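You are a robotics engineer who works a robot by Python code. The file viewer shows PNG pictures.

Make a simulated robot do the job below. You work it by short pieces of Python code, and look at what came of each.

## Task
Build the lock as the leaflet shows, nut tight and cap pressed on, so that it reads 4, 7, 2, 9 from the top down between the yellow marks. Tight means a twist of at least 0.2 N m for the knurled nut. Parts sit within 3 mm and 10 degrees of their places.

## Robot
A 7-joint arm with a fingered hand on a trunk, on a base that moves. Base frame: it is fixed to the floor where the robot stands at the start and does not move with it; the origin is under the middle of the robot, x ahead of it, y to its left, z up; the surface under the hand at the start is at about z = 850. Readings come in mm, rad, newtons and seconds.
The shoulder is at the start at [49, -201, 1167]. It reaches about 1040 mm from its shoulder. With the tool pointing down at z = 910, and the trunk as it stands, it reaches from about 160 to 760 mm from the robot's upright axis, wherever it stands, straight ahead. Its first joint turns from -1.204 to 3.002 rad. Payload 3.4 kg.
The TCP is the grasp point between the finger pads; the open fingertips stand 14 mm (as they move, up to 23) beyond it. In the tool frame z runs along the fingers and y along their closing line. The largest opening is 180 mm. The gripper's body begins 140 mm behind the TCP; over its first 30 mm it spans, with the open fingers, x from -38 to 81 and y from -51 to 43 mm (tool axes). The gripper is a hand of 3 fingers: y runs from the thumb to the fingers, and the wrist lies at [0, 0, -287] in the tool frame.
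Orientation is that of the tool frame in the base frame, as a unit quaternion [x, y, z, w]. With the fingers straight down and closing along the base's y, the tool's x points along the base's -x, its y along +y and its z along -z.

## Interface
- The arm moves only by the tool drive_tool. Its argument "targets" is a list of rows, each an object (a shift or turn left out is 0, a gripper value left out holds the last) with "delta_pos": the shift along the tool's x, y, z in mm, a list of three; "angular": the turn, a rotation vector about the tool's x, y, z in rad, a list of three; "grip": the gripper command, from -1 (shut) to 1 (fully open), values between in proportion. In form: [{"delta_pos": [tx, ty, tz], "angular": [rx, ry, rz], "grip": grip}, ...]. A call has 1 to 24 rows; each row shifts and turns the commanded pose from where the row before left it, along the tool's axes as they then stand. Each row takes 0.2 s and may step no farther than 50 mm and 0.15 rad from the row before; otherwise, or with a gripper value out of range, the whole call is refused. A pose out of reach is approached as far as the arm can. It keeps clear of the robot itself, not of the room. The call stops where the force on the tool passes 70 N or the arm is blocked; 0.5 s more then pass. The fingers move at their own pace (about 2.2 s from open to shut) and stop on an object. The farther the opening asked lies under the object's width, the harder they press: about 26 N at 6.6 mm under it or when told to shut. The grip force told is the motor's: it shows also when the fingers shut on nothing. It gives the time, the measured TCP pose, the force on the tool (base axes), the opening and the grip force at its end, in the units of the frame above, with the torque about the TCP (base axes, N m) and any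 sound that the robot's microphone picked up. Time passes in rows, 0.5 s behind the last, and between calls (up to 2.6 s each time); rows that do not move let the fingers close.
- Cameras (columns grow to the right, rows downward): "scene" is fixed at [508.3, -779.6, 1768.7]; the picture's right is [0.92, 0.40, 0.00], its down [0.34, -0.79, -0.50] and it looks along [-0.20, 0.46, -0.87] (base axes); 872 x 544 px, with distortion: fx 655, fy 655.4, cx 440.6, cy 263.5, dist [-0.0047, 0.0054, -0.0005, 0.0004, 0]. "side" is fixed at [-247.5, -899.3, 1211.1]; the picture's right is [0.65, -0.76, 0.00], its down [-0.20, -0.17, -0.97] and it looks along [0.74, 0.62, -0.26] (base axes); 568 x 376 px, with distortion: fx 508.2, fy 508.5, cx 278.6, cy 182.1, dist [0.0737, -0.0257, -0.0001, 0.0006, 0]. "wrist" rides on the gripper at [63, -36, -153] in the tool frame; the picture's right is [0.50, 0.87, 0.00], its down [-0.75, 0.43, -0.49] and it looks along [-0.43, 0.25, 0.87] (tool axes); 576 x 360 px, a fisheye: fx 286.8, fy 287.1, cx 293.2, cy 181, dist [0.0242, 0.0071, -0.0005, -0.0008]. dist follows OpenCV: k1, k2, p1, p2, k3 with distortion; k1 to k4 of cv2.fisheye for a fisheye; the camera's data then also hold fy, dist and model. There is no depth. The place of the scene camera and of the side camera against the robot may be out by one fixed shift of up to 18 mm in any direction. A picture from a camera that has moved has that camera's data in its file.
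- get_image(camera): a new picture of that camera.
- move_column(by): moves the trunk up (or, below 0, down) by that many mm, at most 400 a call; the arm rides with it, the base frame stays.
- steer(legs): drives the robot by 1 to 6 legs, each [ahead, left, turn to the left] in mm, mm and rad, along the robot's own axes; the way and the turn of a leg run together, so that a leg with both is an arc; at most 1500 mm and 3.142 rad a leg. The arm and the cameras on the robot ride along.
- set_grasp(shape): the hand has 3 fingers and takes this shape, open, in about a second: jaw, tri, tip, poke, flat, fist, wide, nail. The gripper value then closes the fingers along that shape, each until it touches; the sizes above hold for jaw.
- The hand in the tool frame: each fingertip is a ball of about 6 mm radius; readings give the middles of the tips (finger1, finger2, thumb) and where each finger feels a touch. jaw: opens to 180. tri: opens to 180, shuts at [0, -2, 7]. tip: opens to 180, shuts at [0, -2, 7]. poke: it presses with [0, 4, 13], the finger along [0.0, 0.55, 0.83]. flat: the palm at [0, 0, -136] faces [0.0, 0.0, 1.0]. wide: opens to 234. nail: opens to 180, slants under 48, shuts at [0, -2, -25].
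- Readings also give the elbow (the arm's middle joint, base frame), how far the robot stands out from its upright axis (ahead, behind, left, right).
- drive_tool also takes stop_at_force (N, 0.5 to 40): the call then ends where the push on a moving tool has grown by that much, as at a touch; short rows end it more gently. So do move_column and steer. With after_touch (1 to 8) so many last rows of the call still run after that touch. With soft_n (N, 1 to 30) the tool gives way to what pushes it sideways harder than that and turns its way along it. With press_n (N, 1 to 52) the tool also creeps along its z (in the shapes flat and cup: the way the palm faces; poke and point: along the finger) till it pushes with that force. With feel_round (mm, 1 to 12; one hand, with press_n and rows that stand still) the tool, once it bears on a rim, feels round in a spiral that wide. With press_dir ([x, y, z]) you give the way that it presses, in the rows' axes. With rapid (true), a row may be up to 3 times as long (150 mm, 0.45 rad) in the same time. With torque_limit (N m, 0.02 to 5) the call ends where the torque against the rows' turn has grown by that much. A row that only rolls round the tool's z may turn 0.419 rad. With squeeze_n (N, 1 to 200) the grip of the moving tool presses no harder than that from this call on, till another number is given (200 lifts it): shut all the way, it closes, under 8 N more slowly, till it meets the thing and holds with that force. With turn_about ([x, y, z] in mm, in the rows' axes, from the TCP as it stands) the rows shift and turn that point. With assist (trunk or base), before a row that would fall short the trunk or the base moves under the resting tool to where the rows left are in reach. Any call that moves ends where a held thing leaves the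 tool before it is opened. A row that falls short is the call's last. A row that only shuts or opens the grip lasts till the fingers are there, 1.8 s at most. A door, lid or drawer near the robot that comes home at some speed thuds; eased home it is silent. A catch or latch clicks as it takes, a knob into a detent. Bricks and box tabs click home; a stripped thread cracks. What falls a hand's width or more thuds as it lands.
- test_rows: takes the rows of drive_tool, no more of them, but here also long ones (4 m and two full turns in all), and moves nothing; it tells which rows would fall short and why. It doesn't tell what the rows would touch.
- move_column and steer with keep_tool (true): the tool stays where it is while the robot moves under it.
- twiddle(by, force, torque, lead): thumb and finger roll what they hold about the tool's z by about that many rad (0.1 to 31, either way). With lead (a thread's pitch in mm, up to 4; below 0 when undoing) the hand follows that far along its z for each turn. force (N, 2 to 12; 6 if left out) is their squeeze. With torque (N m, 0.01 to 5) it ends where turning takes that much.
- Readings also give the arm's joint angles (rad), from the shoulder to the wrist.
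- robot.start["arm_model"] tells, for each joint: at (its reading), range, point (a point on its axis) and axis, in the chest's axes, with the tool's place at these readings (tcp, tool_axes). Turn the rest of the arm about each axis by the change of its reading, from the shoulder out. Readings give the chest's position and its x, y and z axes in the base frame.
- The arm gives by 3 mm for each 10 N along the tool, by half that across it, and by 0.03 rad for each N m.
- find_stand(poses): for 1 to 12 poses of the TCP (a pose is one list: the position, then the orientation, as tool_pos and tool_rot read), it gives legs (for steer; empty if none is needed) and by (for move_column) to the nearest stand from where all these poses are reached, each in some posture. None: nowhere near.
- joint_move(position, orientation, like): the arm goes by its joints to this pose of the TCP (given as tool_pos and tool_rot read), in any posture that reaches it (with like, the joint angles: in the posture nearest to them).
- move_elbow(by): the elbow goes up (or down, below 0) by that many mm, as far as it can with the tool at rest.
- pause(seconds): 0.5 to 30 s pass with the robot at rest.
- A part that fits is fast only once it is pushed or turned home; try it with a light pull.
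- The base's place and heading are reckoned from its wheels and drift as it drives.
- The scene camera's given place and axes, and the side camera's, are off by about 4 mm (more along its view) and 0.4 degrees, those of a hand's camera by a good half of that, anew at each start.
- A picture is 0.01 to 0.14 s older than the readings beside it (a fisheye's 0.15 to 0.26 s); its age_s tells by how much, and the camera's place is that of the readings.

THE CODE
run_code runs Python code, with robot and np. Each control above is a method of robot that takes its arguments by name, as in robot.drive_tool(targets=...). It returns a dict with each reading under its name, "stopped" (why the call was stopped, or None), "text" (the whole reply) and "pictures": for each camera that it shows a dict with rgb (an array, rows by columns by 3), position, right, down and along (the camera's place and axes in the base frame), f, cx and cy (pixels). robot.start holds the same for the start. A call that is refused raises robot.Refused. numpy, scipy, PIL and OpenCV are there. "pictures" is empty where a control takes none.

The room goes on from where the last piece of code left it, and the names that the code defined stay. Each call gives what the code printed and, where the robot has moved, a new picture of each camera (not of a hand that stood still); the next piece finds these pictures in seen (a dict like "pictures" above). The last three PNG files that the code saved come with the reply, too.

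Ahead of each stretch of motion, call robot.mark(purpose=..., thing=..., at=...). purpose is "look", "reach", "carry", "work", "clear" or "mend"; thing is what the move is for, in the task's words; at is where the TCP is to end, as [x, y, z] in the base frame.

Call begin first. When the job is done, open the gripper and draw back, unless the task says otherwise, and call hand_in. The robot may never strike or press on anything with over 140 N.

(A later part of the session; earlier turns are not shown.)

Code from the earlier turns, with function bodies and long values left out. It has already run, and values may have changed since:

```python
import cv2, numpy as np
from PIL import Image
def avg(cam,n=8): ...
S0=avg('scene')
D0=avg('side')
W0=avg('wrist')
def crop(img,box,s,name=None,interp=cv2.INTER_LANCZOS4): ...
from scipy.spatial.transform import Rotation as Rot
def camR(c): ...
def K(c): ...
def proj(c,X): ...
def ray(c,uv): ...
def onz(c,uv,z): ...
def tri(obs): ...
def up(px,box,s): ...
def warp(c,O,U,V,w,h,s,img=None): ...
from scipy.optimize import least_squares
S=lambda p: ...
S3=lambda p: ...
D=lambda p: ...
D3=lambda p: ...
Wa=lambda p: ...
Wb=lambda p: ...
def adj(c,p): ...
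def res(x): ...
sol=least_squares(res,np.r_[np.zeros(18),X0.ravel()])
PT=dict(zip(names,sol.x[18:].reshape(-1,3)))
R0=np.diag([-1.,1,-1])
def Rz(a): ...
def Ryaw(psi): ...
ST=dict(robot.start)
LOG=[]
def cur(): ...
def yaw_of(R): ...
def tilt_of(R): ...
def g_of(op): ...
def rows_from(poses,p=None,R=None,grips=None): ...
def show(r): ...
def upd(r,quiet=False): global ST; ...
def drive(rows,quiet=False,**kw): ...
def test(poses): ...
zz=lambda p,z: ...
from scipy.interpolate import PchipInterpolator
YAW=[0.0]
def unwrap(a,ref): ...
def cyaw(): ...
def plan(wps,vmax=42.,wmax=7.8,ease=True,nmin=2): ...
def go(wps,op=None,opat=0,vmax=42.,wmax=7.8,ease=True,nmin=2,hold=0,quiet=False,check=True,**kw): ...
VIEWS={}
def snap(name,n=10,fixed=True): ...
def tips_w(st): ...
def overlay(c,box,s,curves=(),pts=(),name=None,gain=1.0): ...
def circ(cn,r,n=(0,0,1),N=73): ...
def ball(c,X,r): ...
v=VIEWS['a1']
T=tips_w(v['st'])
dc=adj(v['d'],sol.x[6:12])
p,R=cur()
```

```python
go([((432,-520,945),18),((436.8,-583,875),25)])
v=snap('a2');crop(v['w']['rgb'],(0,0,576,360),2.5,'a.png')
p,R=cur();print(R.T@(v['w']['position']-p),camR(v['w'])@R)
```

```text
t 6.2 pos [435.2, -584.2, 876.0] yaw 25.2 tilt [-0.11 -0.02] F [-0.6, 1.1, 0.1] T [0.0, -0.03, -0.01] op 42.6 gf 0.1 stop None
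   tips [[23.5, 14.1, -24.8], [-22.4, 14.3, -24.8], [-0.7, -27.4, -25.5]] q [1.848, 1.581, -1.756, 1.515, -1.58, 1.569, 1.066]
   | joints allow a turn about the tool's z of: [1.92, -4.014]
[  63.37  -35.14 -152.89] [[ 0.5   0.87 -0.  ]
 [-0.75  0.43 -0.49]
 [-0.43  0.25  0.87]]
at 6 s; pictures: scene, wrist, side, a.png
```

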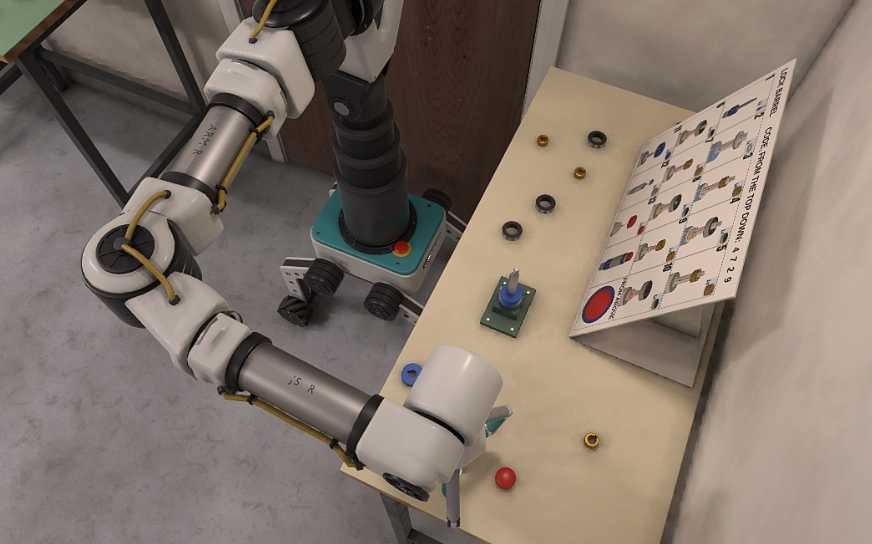

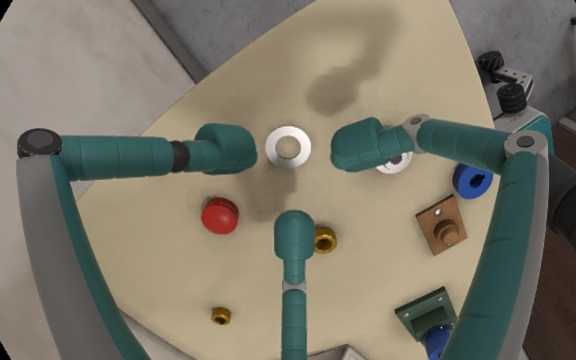

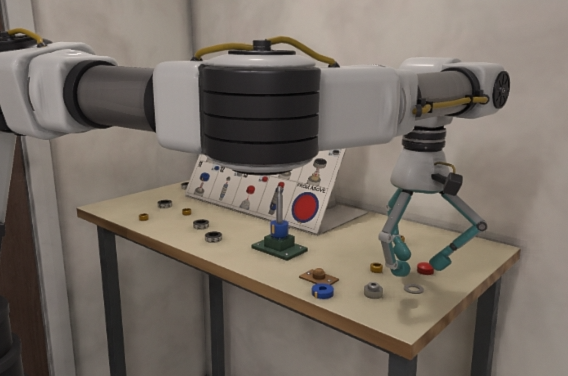

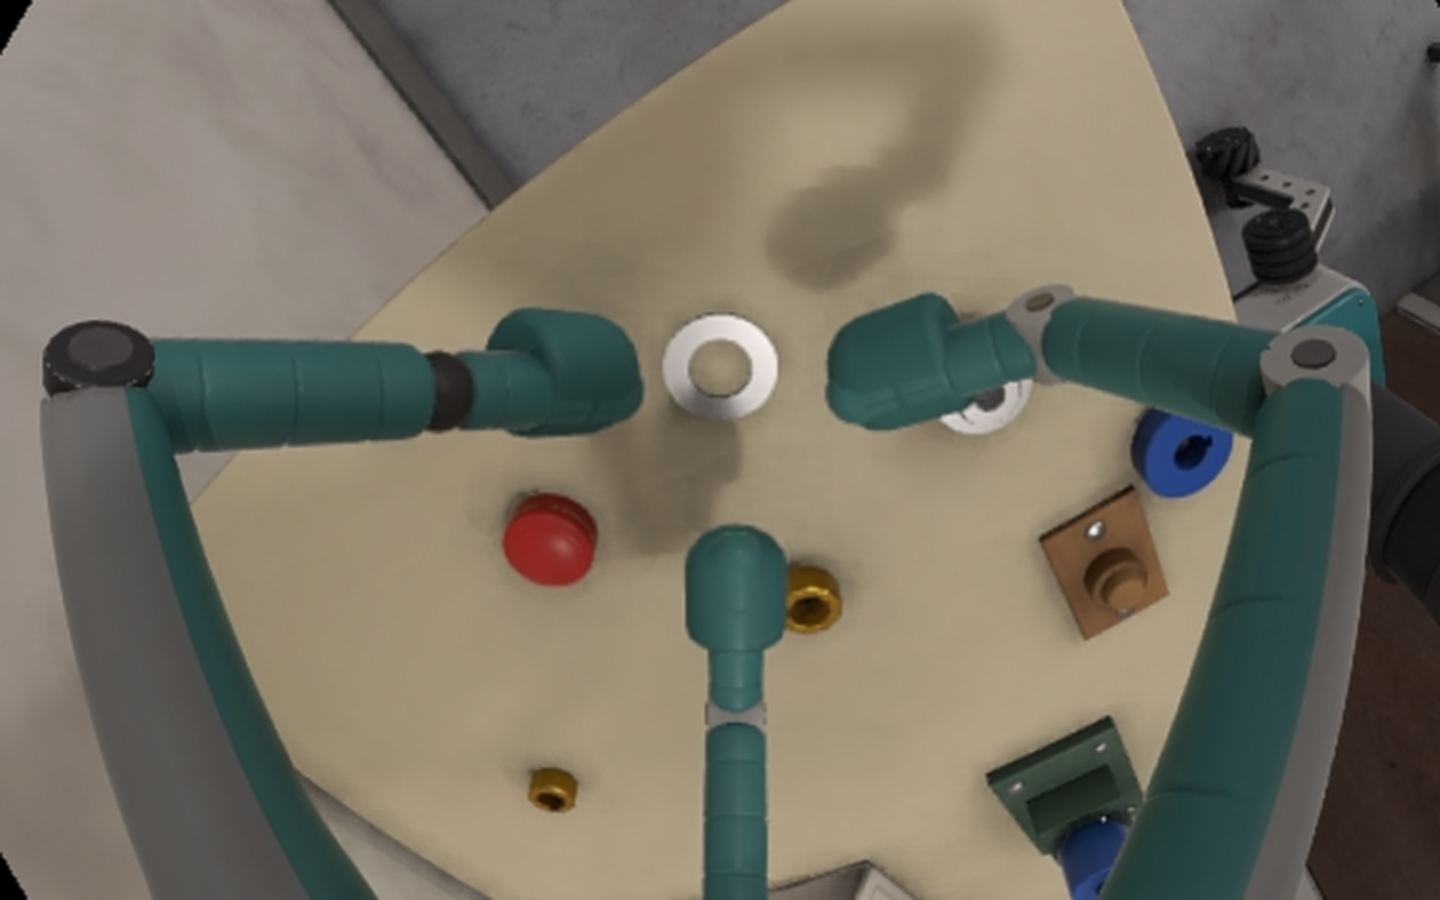

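```python
r=robot.get_image(camera='wrist');print({k:x for k,x in r.items() if k!='pictures'})
for c in (ST['pictures'].get('wrist'),v['w'],seen['wrist'],r['pictures']['wrist']):
    if c is not None: print(c['position'],np.round(c['right'],4).tolist(),np.round(c['along'],4).tolist(),c['age_s'])
print(ST['text'])
from scipy.ndimage import map_coordinates
def samp(c,X,ch=None):
    p=proj(c,X.reshape(-1,3));im=c.get('fl',c['rgb'].astype(np.float32))
    o=np.stack([map_coordinates(im[...,k],[p[:,1],p[:,0]],order=3,mode='nearest',prefilter=True) for k in range(3)],-1)
    return o.reshape(X.shape[:-1]+(3,))
def edges(c,cn,r,ang=None,w=2.0,chan=None,sign=0):
    ang=np.arange(0,360,6) if ang is None else np.array(ang)
    t=np.radians(ang);rr=np.arange(r-w,r+w+1e-6,.05)
    X=np.array(cn,float)+np.stack([np.outer(np.cos(t),rr),np.outer(np.sin(t),rr),np.zeros((len(t),len(rr)))],-1)
    I=samp(c,X);G=np.gradient(I,axis=1)
    if chan is None: g=np.linalg.norm(G,axis=2)
    else:
        g=G@np.array(chan,float); g=np.abs(g) if sign==0 else g*sign
    k=g.argmax(1);ok=(k>1)&(k<len(rr)-2)
    return X[np.arange(len(t)),k][ok],g.max(1)[ok]
def fitc(E,cn,r,fixr=False):
    f=lambda x:np.hypot(E[:,0]-x[0],E[:,1]-x[1])-(r if fixr else x[2])
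    s=least_squares(f,[cn[0],cn[1],r],loss='cauchy',f_scale=.2);return s.x,np.median(np.abs(s.fun))
def circle(c,cn,r,fixr=False,it=2,**kw):
    cn=np.array(cn,float)
    for i in range(it):
        E,g=edges(c,cn,r,**kw);x,e=fitc(E,cn,r,fixr);cn[:2]=x[:2]
        if not fixr:r=x[2]
    return cn,r,e
for z in (850,853,856):
    c0=onz(v['w'],(288,146.5),z);print(circle(v['w'],c0,15),circle(v['w'],c0,8))
crop(v['w']['rgb'],(190,110,350,270),7,'a.png')
crop(v['w']['rgb'],(380,140,510,360),6,'b.png')
```

```text
{'stopped': None, 'text': 'taken', 'taken': ''}
[ 393.1 -642.9 1029. ] [-0.8201, 0.5722, 0.0014] [0.2795, 0.4026, -0.8717] 0.18
[ 393.1 -642.9 1029. ] [-0.8201, 0.5722, 0.0014] [0.2795, 0.4026, -0.8717] 0.18
[ 393.1 -642.9 1029. ] [-0.8201, 0.5722, 0.0014] [0.2795, 0.4026, -0.8717] 0.18
time: 6.2
tool_pos: [435.2, -584.2, 876.0]
tool_rot: [-0.218, 0.976, 0.0, -0.001]
wrist_force: [-0.6, 1.1, 0.1]
torque: [0.0, -0.03, -0.01]
opening: 42.6
grasp_force: 0.1
shape: nail
fingertips: [[23.5, 14.1, -24.8], [-22.4, 14.3, -24.8], [-0.7, -27.4, -25.5]]
joint angles: [1.848, 1.581, -1.756, 1.515, -1.58, 1.569, 1.066]
elbow: [74.6, -583.1, 1171.2]
joints allow a turn about the tool's z of: [1.92, -4.014]
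trunk travel left (down, up): [-275.0, 267.0]
robot x, y, heading: [-0.5, 0.9, 0.001]
stands out: [496.0, 256.0, 237.0, 690.0]
chest position: [30.8, -7.9, 1170.6]
chest axes: [[0.9954, 0.0006, -0.0956], [0.0001, 1.0, 0.0067], [0.0956, -0.0067, 0.9954]]
(array([ 438.61, -583.75,  850.  ]), np.float64(15.410172620126945), np.float64(0.10859166206657633)) (array([ 438.67, -583.77,  850.  ]), np.float64(8.691870749517223), np.float64(0.1038697818045966))
(array([ 437.86, -584.74,  853.  ]), np.float64(15.153510024681987), np.float64(0.10927899628819127)) (array([ 437.91, -584.76,  853.  ]), np.float64(8.545389553602822), np.float64(0.10186609126316437))
(array([ 437.09, -585.73,  856.  ]), np.float64(14.894471013858691), np.float64(0.10849141492054315)) (array([ 437.14, -585.75,  856.  ]), np.float64(8.395194216910461), np.float64(0.10265115958080084))
at 6 s; pictures: a.png, b.png
```

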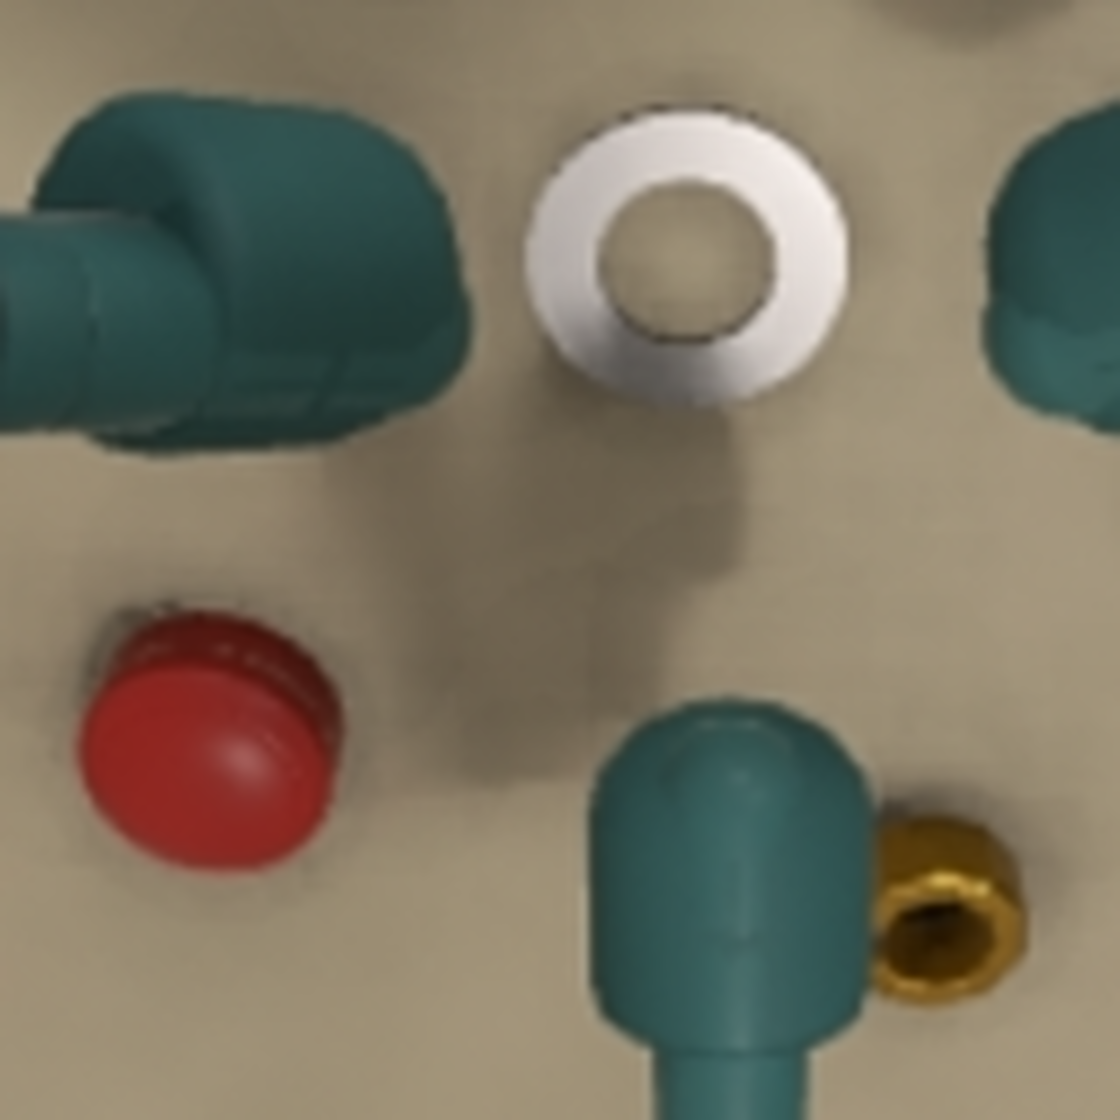

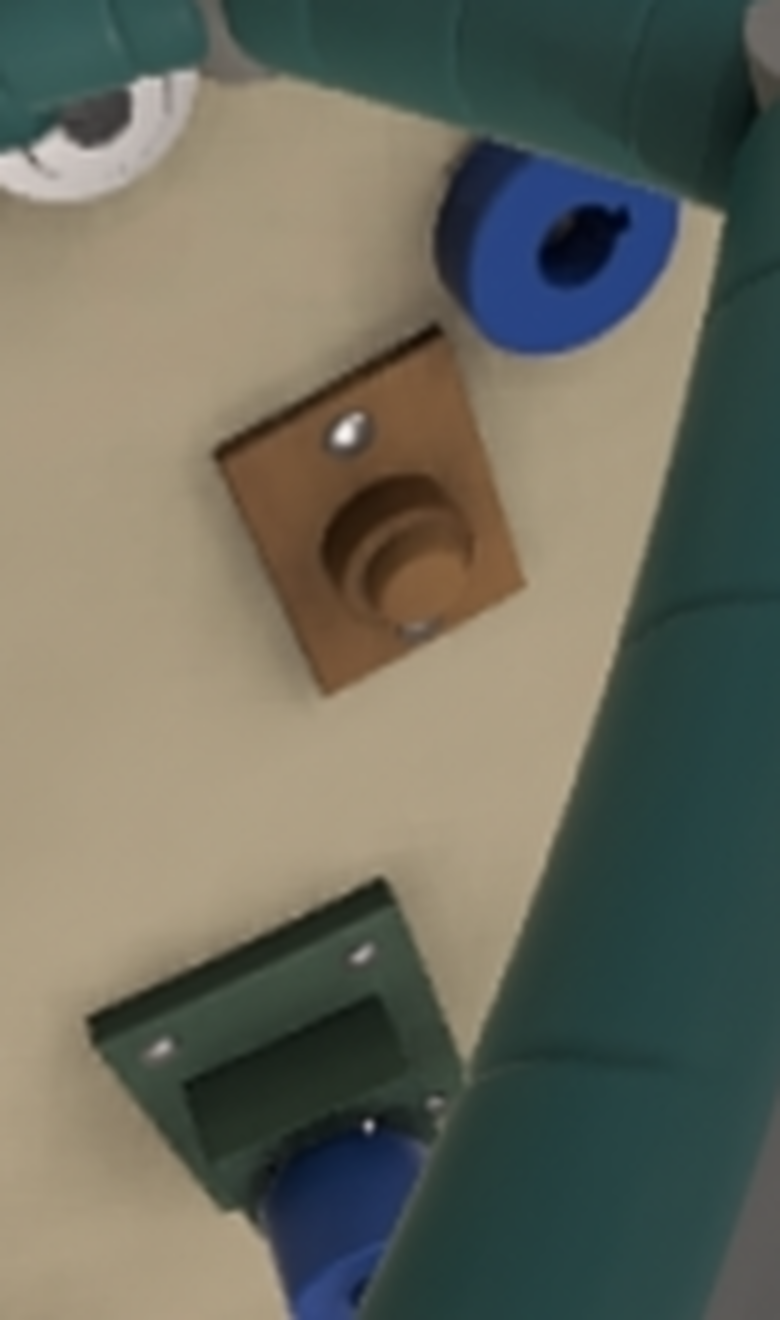

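```python
Ms=[];Ps=[]
for n,vv in VIEWS.items():
    R=Rot.from_quat(vv['st']['tool_rot']).as_matrix();p=np.array(vv['st']['tool_pos'])
    Ms.append(camR(vv['w'])@R);Ps.append(R.T@(vv['w']['position']-p))
    print(n,Ps[-1],np.round(Ms[-1],4).tolist())
MR=Rot.from_matrix(Ms).mean().as_matrix(); MP=np.array([63.,-36.2,-152.8])
def wcam(c,p,R):
    q=dict(c);q['position']=p+R@MP;A=MR@R.T;q['right'],q['down'],q['along']=A;return q
AM=robot.start['arm_model']
def fk(st):
    q=np.array(st['joint angles']);p=np.array(AM['tcp'],float);R=np.array(AM['tool_axes']).T
    for i in range(6,-1,-1):
        a=np.array(AM['axis'][i]);a=a/np.linalg.norm(a);Q=Rot.from_rotvec(a*(q[i]-AM['at'][i])).as_matrix();o=np.array(AM['point'][i])
        p=o+Q@(p-o);R=Q@R
    C=np.array(st['chest axes']).T
    return np.array(st['chest position'])+C@p,C@R
for n,vv in VIEWS.items():
    p,R=fk(vv['st']);print(n,vv['st']['tool_pos'],p,yaw_of(R),tilt_of(R), 'cam-derived',vv['w']['position']-camR(vv['w']).T@MR@MP)
c=wcam(v['w'],np.array([436.,-584.5,875]),Ryaw(25))
for z in (850,853,856):
    c0=onz(c,(288,146.5),z);print(circle(c,c0,15))
```

```text
start [  64.03  -37.02 -152.27] [[0.5015, 0.8652, 0.0009], [-0.7527, 0.4368, -0.4926], [-0.4266, 0.2464, 0.8703]]
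a1 [  64.67  -34.77 -152.57] [[0.4973, 0.8676, 0.0021], [-0.7544, 0.4336, -0.4929], [-0.4285, 0.2435, 0.8701]]
a2 [  63.37  -35.14 -152.89] [[0.4987, 0.8668, -0.0], [-0.7549, 0.4343, -0.4914], [-0.4259, 0.2451, 0.8709]]
start [386.9, -130.6, 1174.0] [ 383.12 -127.6  1176.19] -0.06974612171773603 [ 0.21 -0.2 ] cam-derived [ 385.81 -131.21 1173.5 ]
a1 [418.5, -368.2, 1016.3] [ 414.63 -364.41 1020.84] -0.09397232195671705 [ 0.17 -0.32] cam-derived [ 417.08 -367.01 1016.12]
a2 [435.2, -584.2, 876.0] [ 432.14 -579.77  879.08] 25.15145181039863 [ 0.04 -0.26] cam-derived [ 434.23 -583.46  876.02]
(array([ 440.22, -585.11,  850.  ]), np.float64(15.335450144603234), np.float64(0.0769819304885484))
(array([ 439.45, -586.1 ,  853.  ]), np.float64(15.074859997615718), np.float64(0.07355434210250067))
(array([ 438.67, -587.09,  856.  ]), np.float64(14.818598663982982), np.float64(0.08198571510450314))
at 6 s; pictures: none, as the robot has not moved
```

```python
EST=[np.array([436.,-584.5,875.3]),Ryaw(25.1)]
def cur(): return EST[0].copy(),EST[1].copy()
def meas(r):
    p=np.array(r['tool_pos'],float);R=Rot.from_quat(r['tool_rot']).as_matrix()
    w=r.get('pictures',{}).get('wrist')
    if w is not None:
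        R2=camR(w).T@MR;p2=w['position']-R2@MP
        return (p+p2)/2,Rot.from_matrix([R,R2]).mean().as_matrix()
    return p,R
def drive(rows,quiet=False,Kp=.25,**kw):
    p,R=cur()
    r=robot.drive_tool(targets=rows,**kw)
    for w in rows:
        p=p+R@np.array(w.get('delta_pos',[0,0,0]),float);R=R@Rot.from_rotvec(w.get('angular',[0,0,0])).as_matrix()
    pm,Rm=meas(r)
    free=not(r['stopped'] or any(k in kw for k in('press_n','soft_n','feel_round'))) and np.linalg.norm(pm-p)<4
    k=Kp if free else 1.
    r['dev']=pm-p
    EST[0]=p+k*(pm-p)
    dr=Rot.from_matrix(Rm@R.T).as_rotvec()
    EST[1]=Rot.from_rotvec(dr*(Kp if (np.linalg.norm(dr)<.012) else 1)).as_matrix()@R
    upd(r,quiet)
    if not quiet: print('   est',EST[0],'dev',r['dev'])
    return r
def snap(name,n=10,fixed=True):
    w=avg('wrist',n)
    v=dict(w=wcam(w,*cur()),wraw=w,est=cur(),st={k:x for k,x in ST.items() if k!='pictures'})
    if fixed: v['s']=adj(avg('scene',3),sol.x[:6]);v['d']=adj(avg('side',3),sol.x[6:12])
    VIEWS[name]=v; return v
Z=lambda n=1,**k:[dict(delta_pos=[0,0,0],angular=[0,0,0],**k) for i in range(n)]
go([((439.2,-586.4,860),25),((439.2,-586.4,845),25)],vmax=14)
r=drive(Z(4),press_n=3)
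v=snap('a3');crop(v['w']['rgb'],(190,110,400,270),6,'a.png');crop(v['d']['rgb'],(360,230,480,320),10,'b.png')
```

```text
t 7.3 pos [438.1, -586.4, 845.7] yaw 25.0 tilt [0. 0.] F [-0.2, -0.4, -0.6] T [-0.01, -0.01, -0.01] op 42.6 gf 0.1 stop None
   tips [[23.5, 14.1, -24.8], [-22.4, 14.3, -24.8], [-0.7, -27.4, -25.5]] q [1.796, 1.567, -1.784, 1.492, -1.571, 1.489, 1.059]
   | joints allow a turn about the tool's z of: [1.92, -4.014]
   est [ 438.93 -586.4   845.17] dev [-1.1  0.   0.7]
t 8.5 pos [439.1, -586.1, 841.0] yaw 25.0 tilt [0.09 0.14] F [0.8, 0.4, 0.9] T [0.01, 0.03, 0.02] op 42.6 gf 0.0 stop None
   tips [[23.5, 14.1, -24.8], [-22.4, 14.3, -24.8], [-0.7, -27.4, -25.5]] q [1.787, 1.566, -1.787, 1.491, -1.571, 1.477, 1.059]
   | mean force: [0.2, -0.04, 0.02]
   | joints allow a turn about the tool's z of: [1.92, -4.014]
   est [ 439.1 -586.1  841. ] dev [ 0.18  0.3  -4.17]
at 8 s; pictures: scene, wrist, side, a.png, b.png
```

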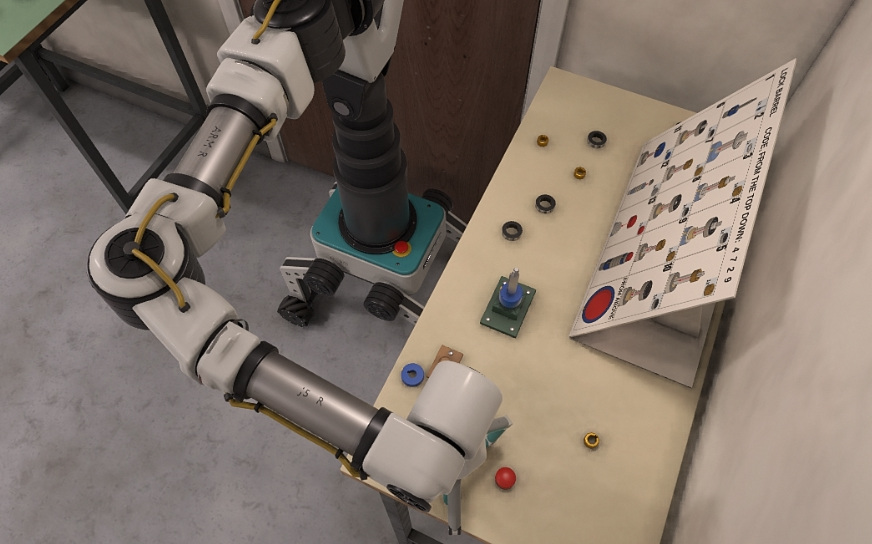

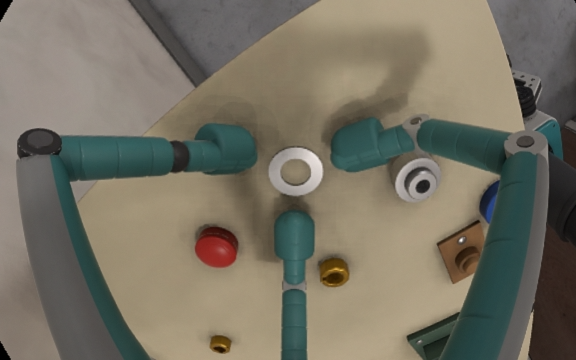

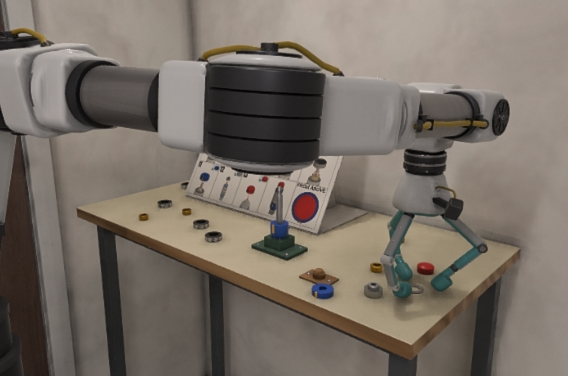

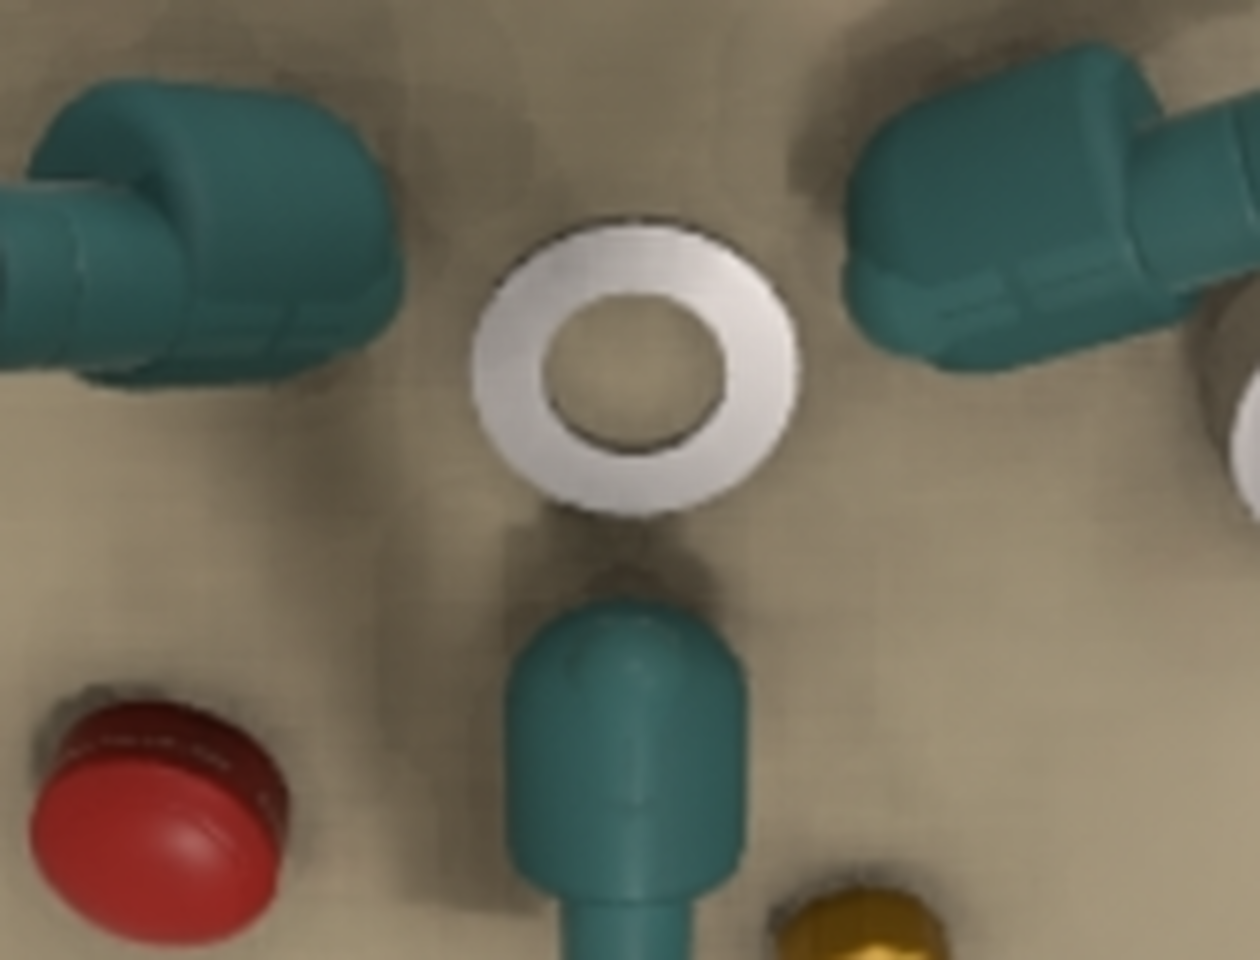

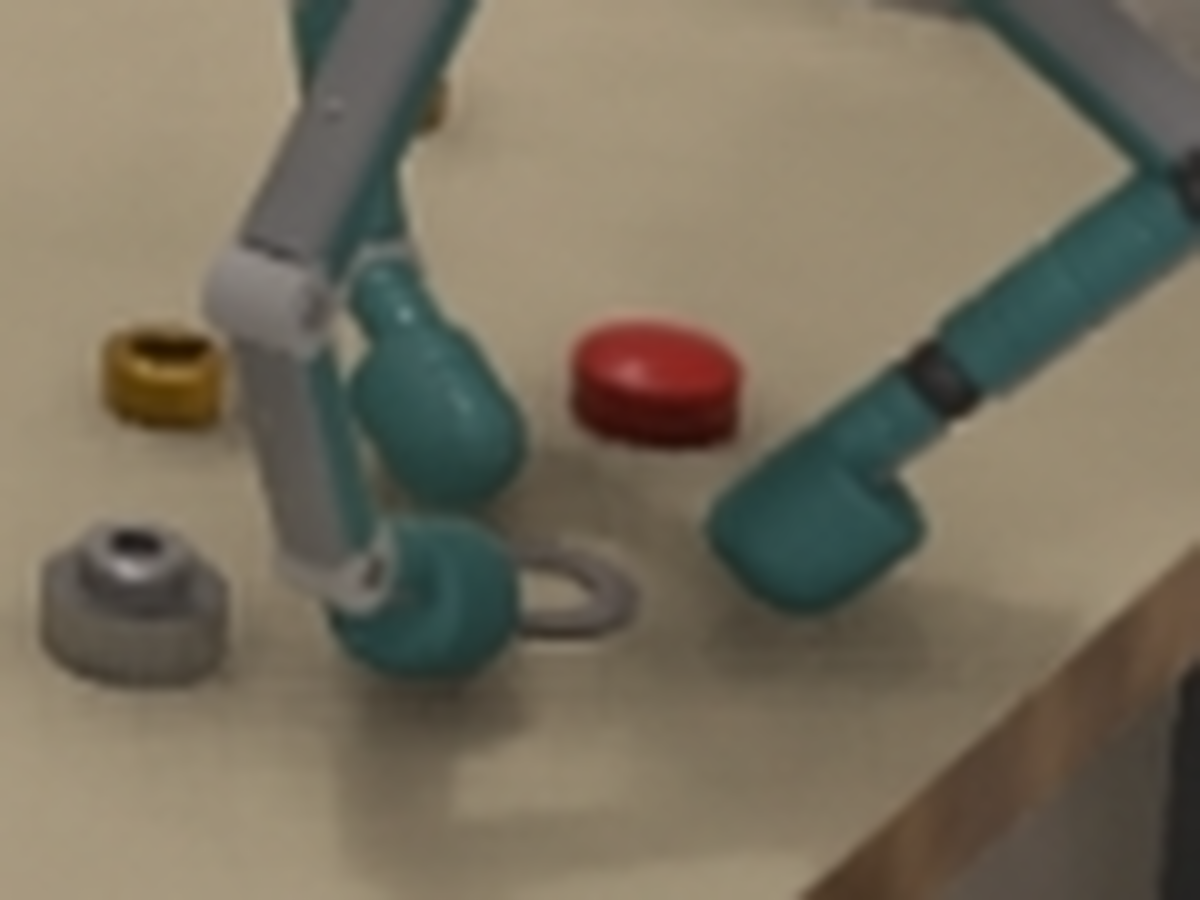

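```python
print(circle(v['w'],onz(v['w'],(295.5,171),853.5),15))
r=drive(Z(9),press_n=3)
print(r['pictures'].keys())
v=snap('a4');crop(v['w']['rgb'],(190,110,400,270),6,'a.png');crop(v['d']['rgb'],(360,230,480,320),10,'b.png')
```

```text
(array([ 438.85, -584.54,  853.5 ]), np.float64(15.050999949838468), np.float64(0.0617387400442988))
t 10.7 pos [439.4, -585.8, 832.5] yaw 25.0 tilt [0.11 0.02] F [-1.0, -0.7, 2.7] T [-0.04, -0.04, -0.04] op 42.6 gf 0.0 stop None
   tips [[23.5, 14.1, -24.8], [-22.4, 14.3, -24.8], [-0.7, -27.4, -25.5]] q [1.77, 1.564, -1.794, 1.489, -1.569, 1.45, 1.059]
   | mean force: [-0.13, 0.03, 0.39]
   | touch: [-, -, [0.1, -27.1, -18.0]]
   | joints allow a turn about the tool's z of: [1.92, -4.014]
   est [ 439.4 -585.8  832.5] dev [ 0.3  0.3 -8.5]
dict_keys([])
at 11 s; pictures: scene, wrist, side, a.png, b.png
```

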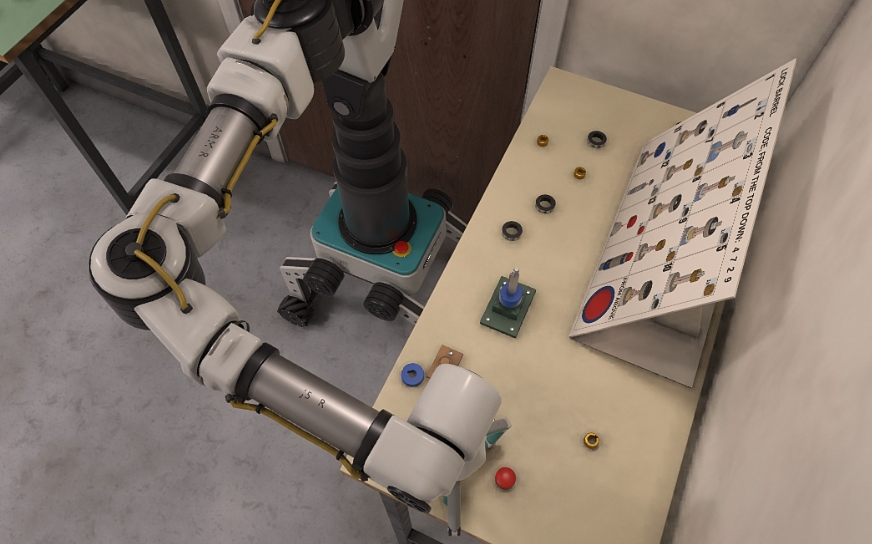

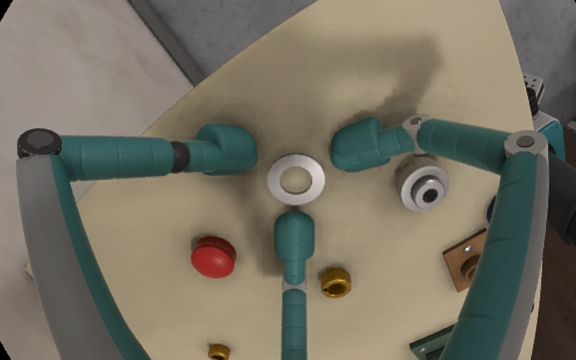

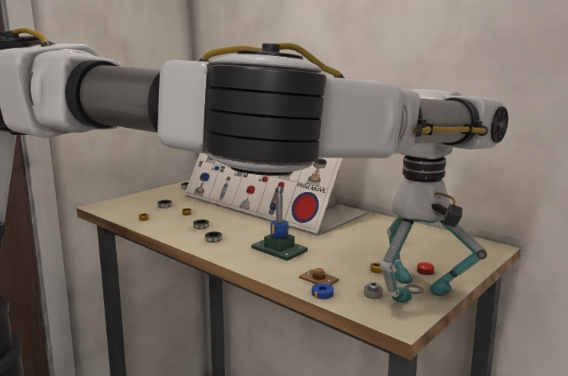

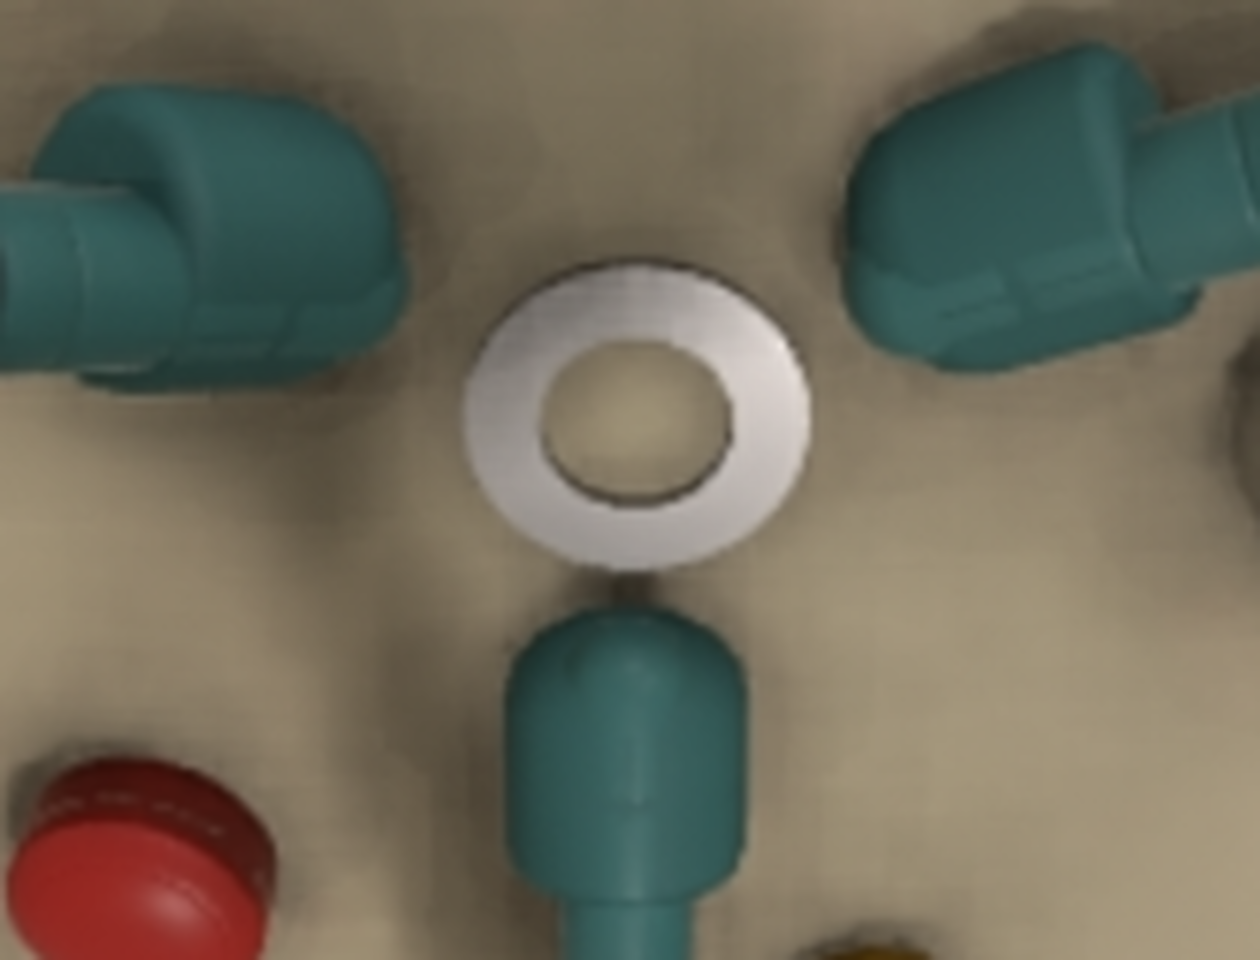

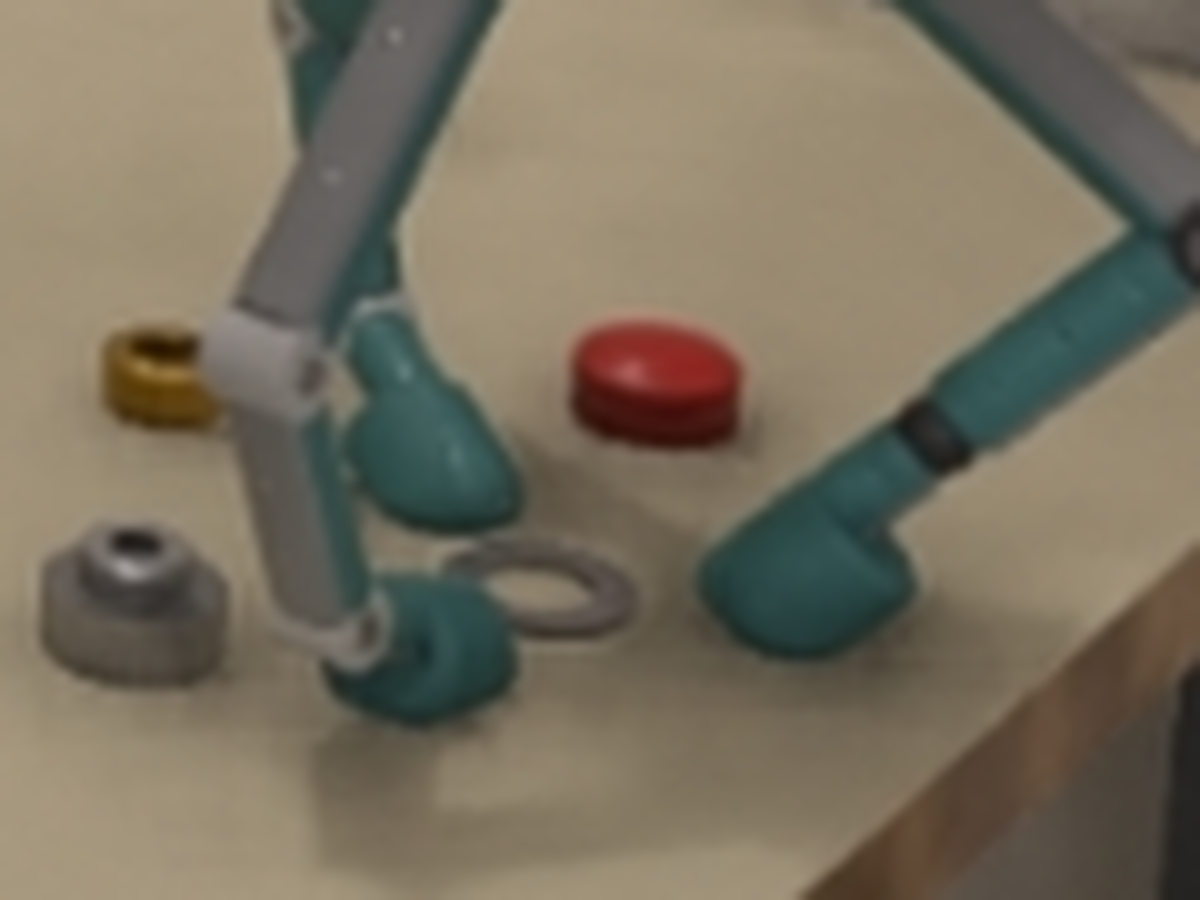

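```python
print(circle(v['w'],onz(v['w'],(295.5,179),852.3),15))
robot.mark(purpose='reach',thing='washer',at=[439,-586,832])
r=drive(Z(5,grip=-1),press_n=3,squeeze_n=5)
v=snap('a5');crop(v['w']['rgb'],(190,110,400,270),6,'a.png')
```

```text
(array([ 439.64, -583.24,  852.3 ]), np.float64(15.370293100177642), np.float64(0.058518732355405056))
t 12.7 pos [439.2, -585.5, 832.7] yaw 25.1 tilt [-0.09 -0.14] F [1.0, 1.3, 3.1] T [-0.01, 0.01, 0.03] op 22.8 gf 4.6 stop None
   tips [[17.2, 8.7, -24.3], [-17.1, 8.5, -25.3], [0.7, -14.4, -26.4]] q [1.77, 1.564, -1.794, 1.489, -1.567, 1.45, 1.058]
   | mean force: [0.36, -0.43, 2.97]
   | touch: [[12.7, 8.7, -19.6], [-12.6, 9.5, -19.0], [-0.2, -12.8, -19.1]]
   | joints allow a turn about the tool's z of: [1.92, -4.014]
   est [ 439.2 -585.5  832.7] dev [-0.2  0.3  0.2]
at 13 s; pictures: scene, wrist, side, a.png
```

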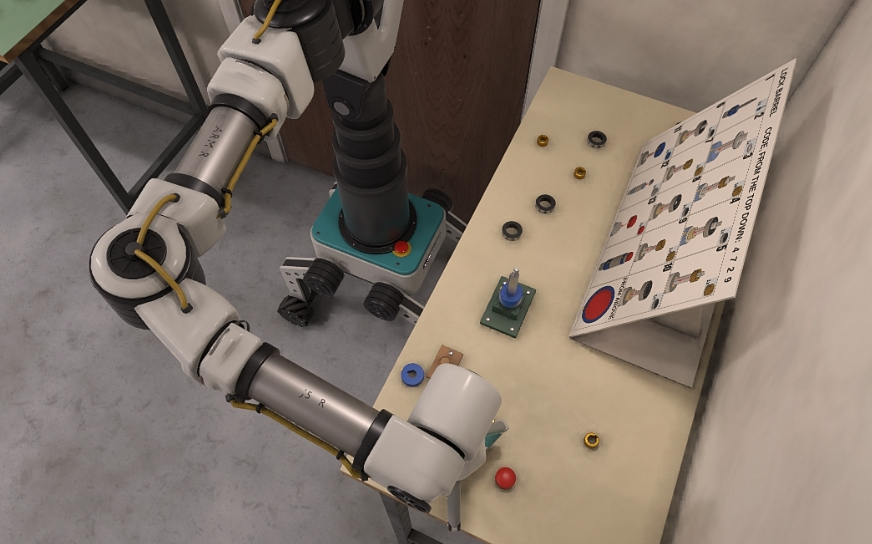

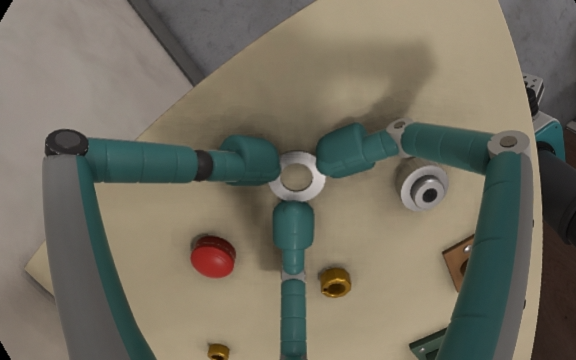

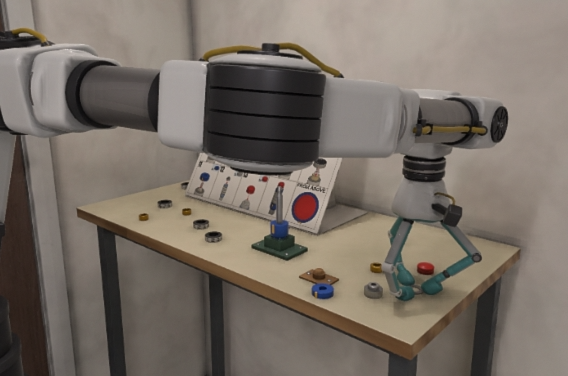

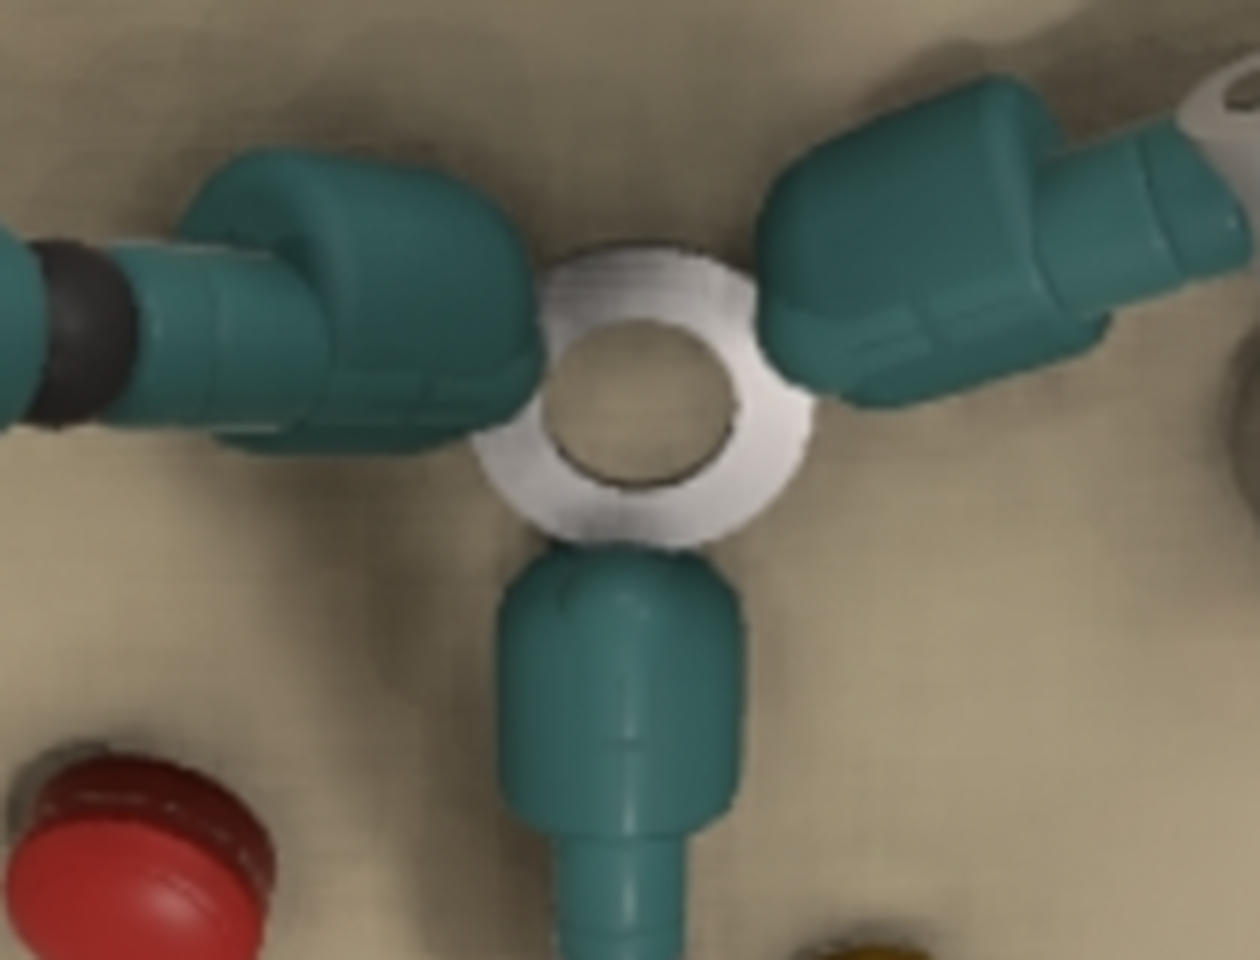

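```python
robot.mark(purpose='carry',thing='washer',at=[422,-324,882])
r=drive([dict(delta_pos=[0,0,-8],angular=[0,0,0]) for i in range(5)])
v=snap('a6');crop(v['w']['rgb'],(190,110,400,270),6,'a.png');crop(v['d']['rgb'],(360,210,480,320),9,'b.png')
```

```text
t 14.2 pos [439.2, -585.1, 870.5] yaw 25.0 tilt [0.11 0.02] F [-1.0, -0.7, 0.2] T [-0.01, -0.01, -0.02] op 22.5 gf 4.3 stop None
   tips [[17.2, 8.7, -24.3], [-17.1, 8.5, -25.3], [-1.1, -15.3, -26.2]] q [1.805, 1.571, -1.726, 1.499, -1.578, 1.553, 1.063]
   | touch: [[12.5, 7.4, -18.9], [-13.0, 9.7, -19.2], [0.3, -14.5, -19.6]]
   | joints allow a turn about the tool's z of: [1.92, -4.014]
   est [ 439.19 -585.39  872.15] dev [ 0.01  0.39 -2.2 ]
at 14 s; pictures: scene, wrist, side, a.png, b.png
```

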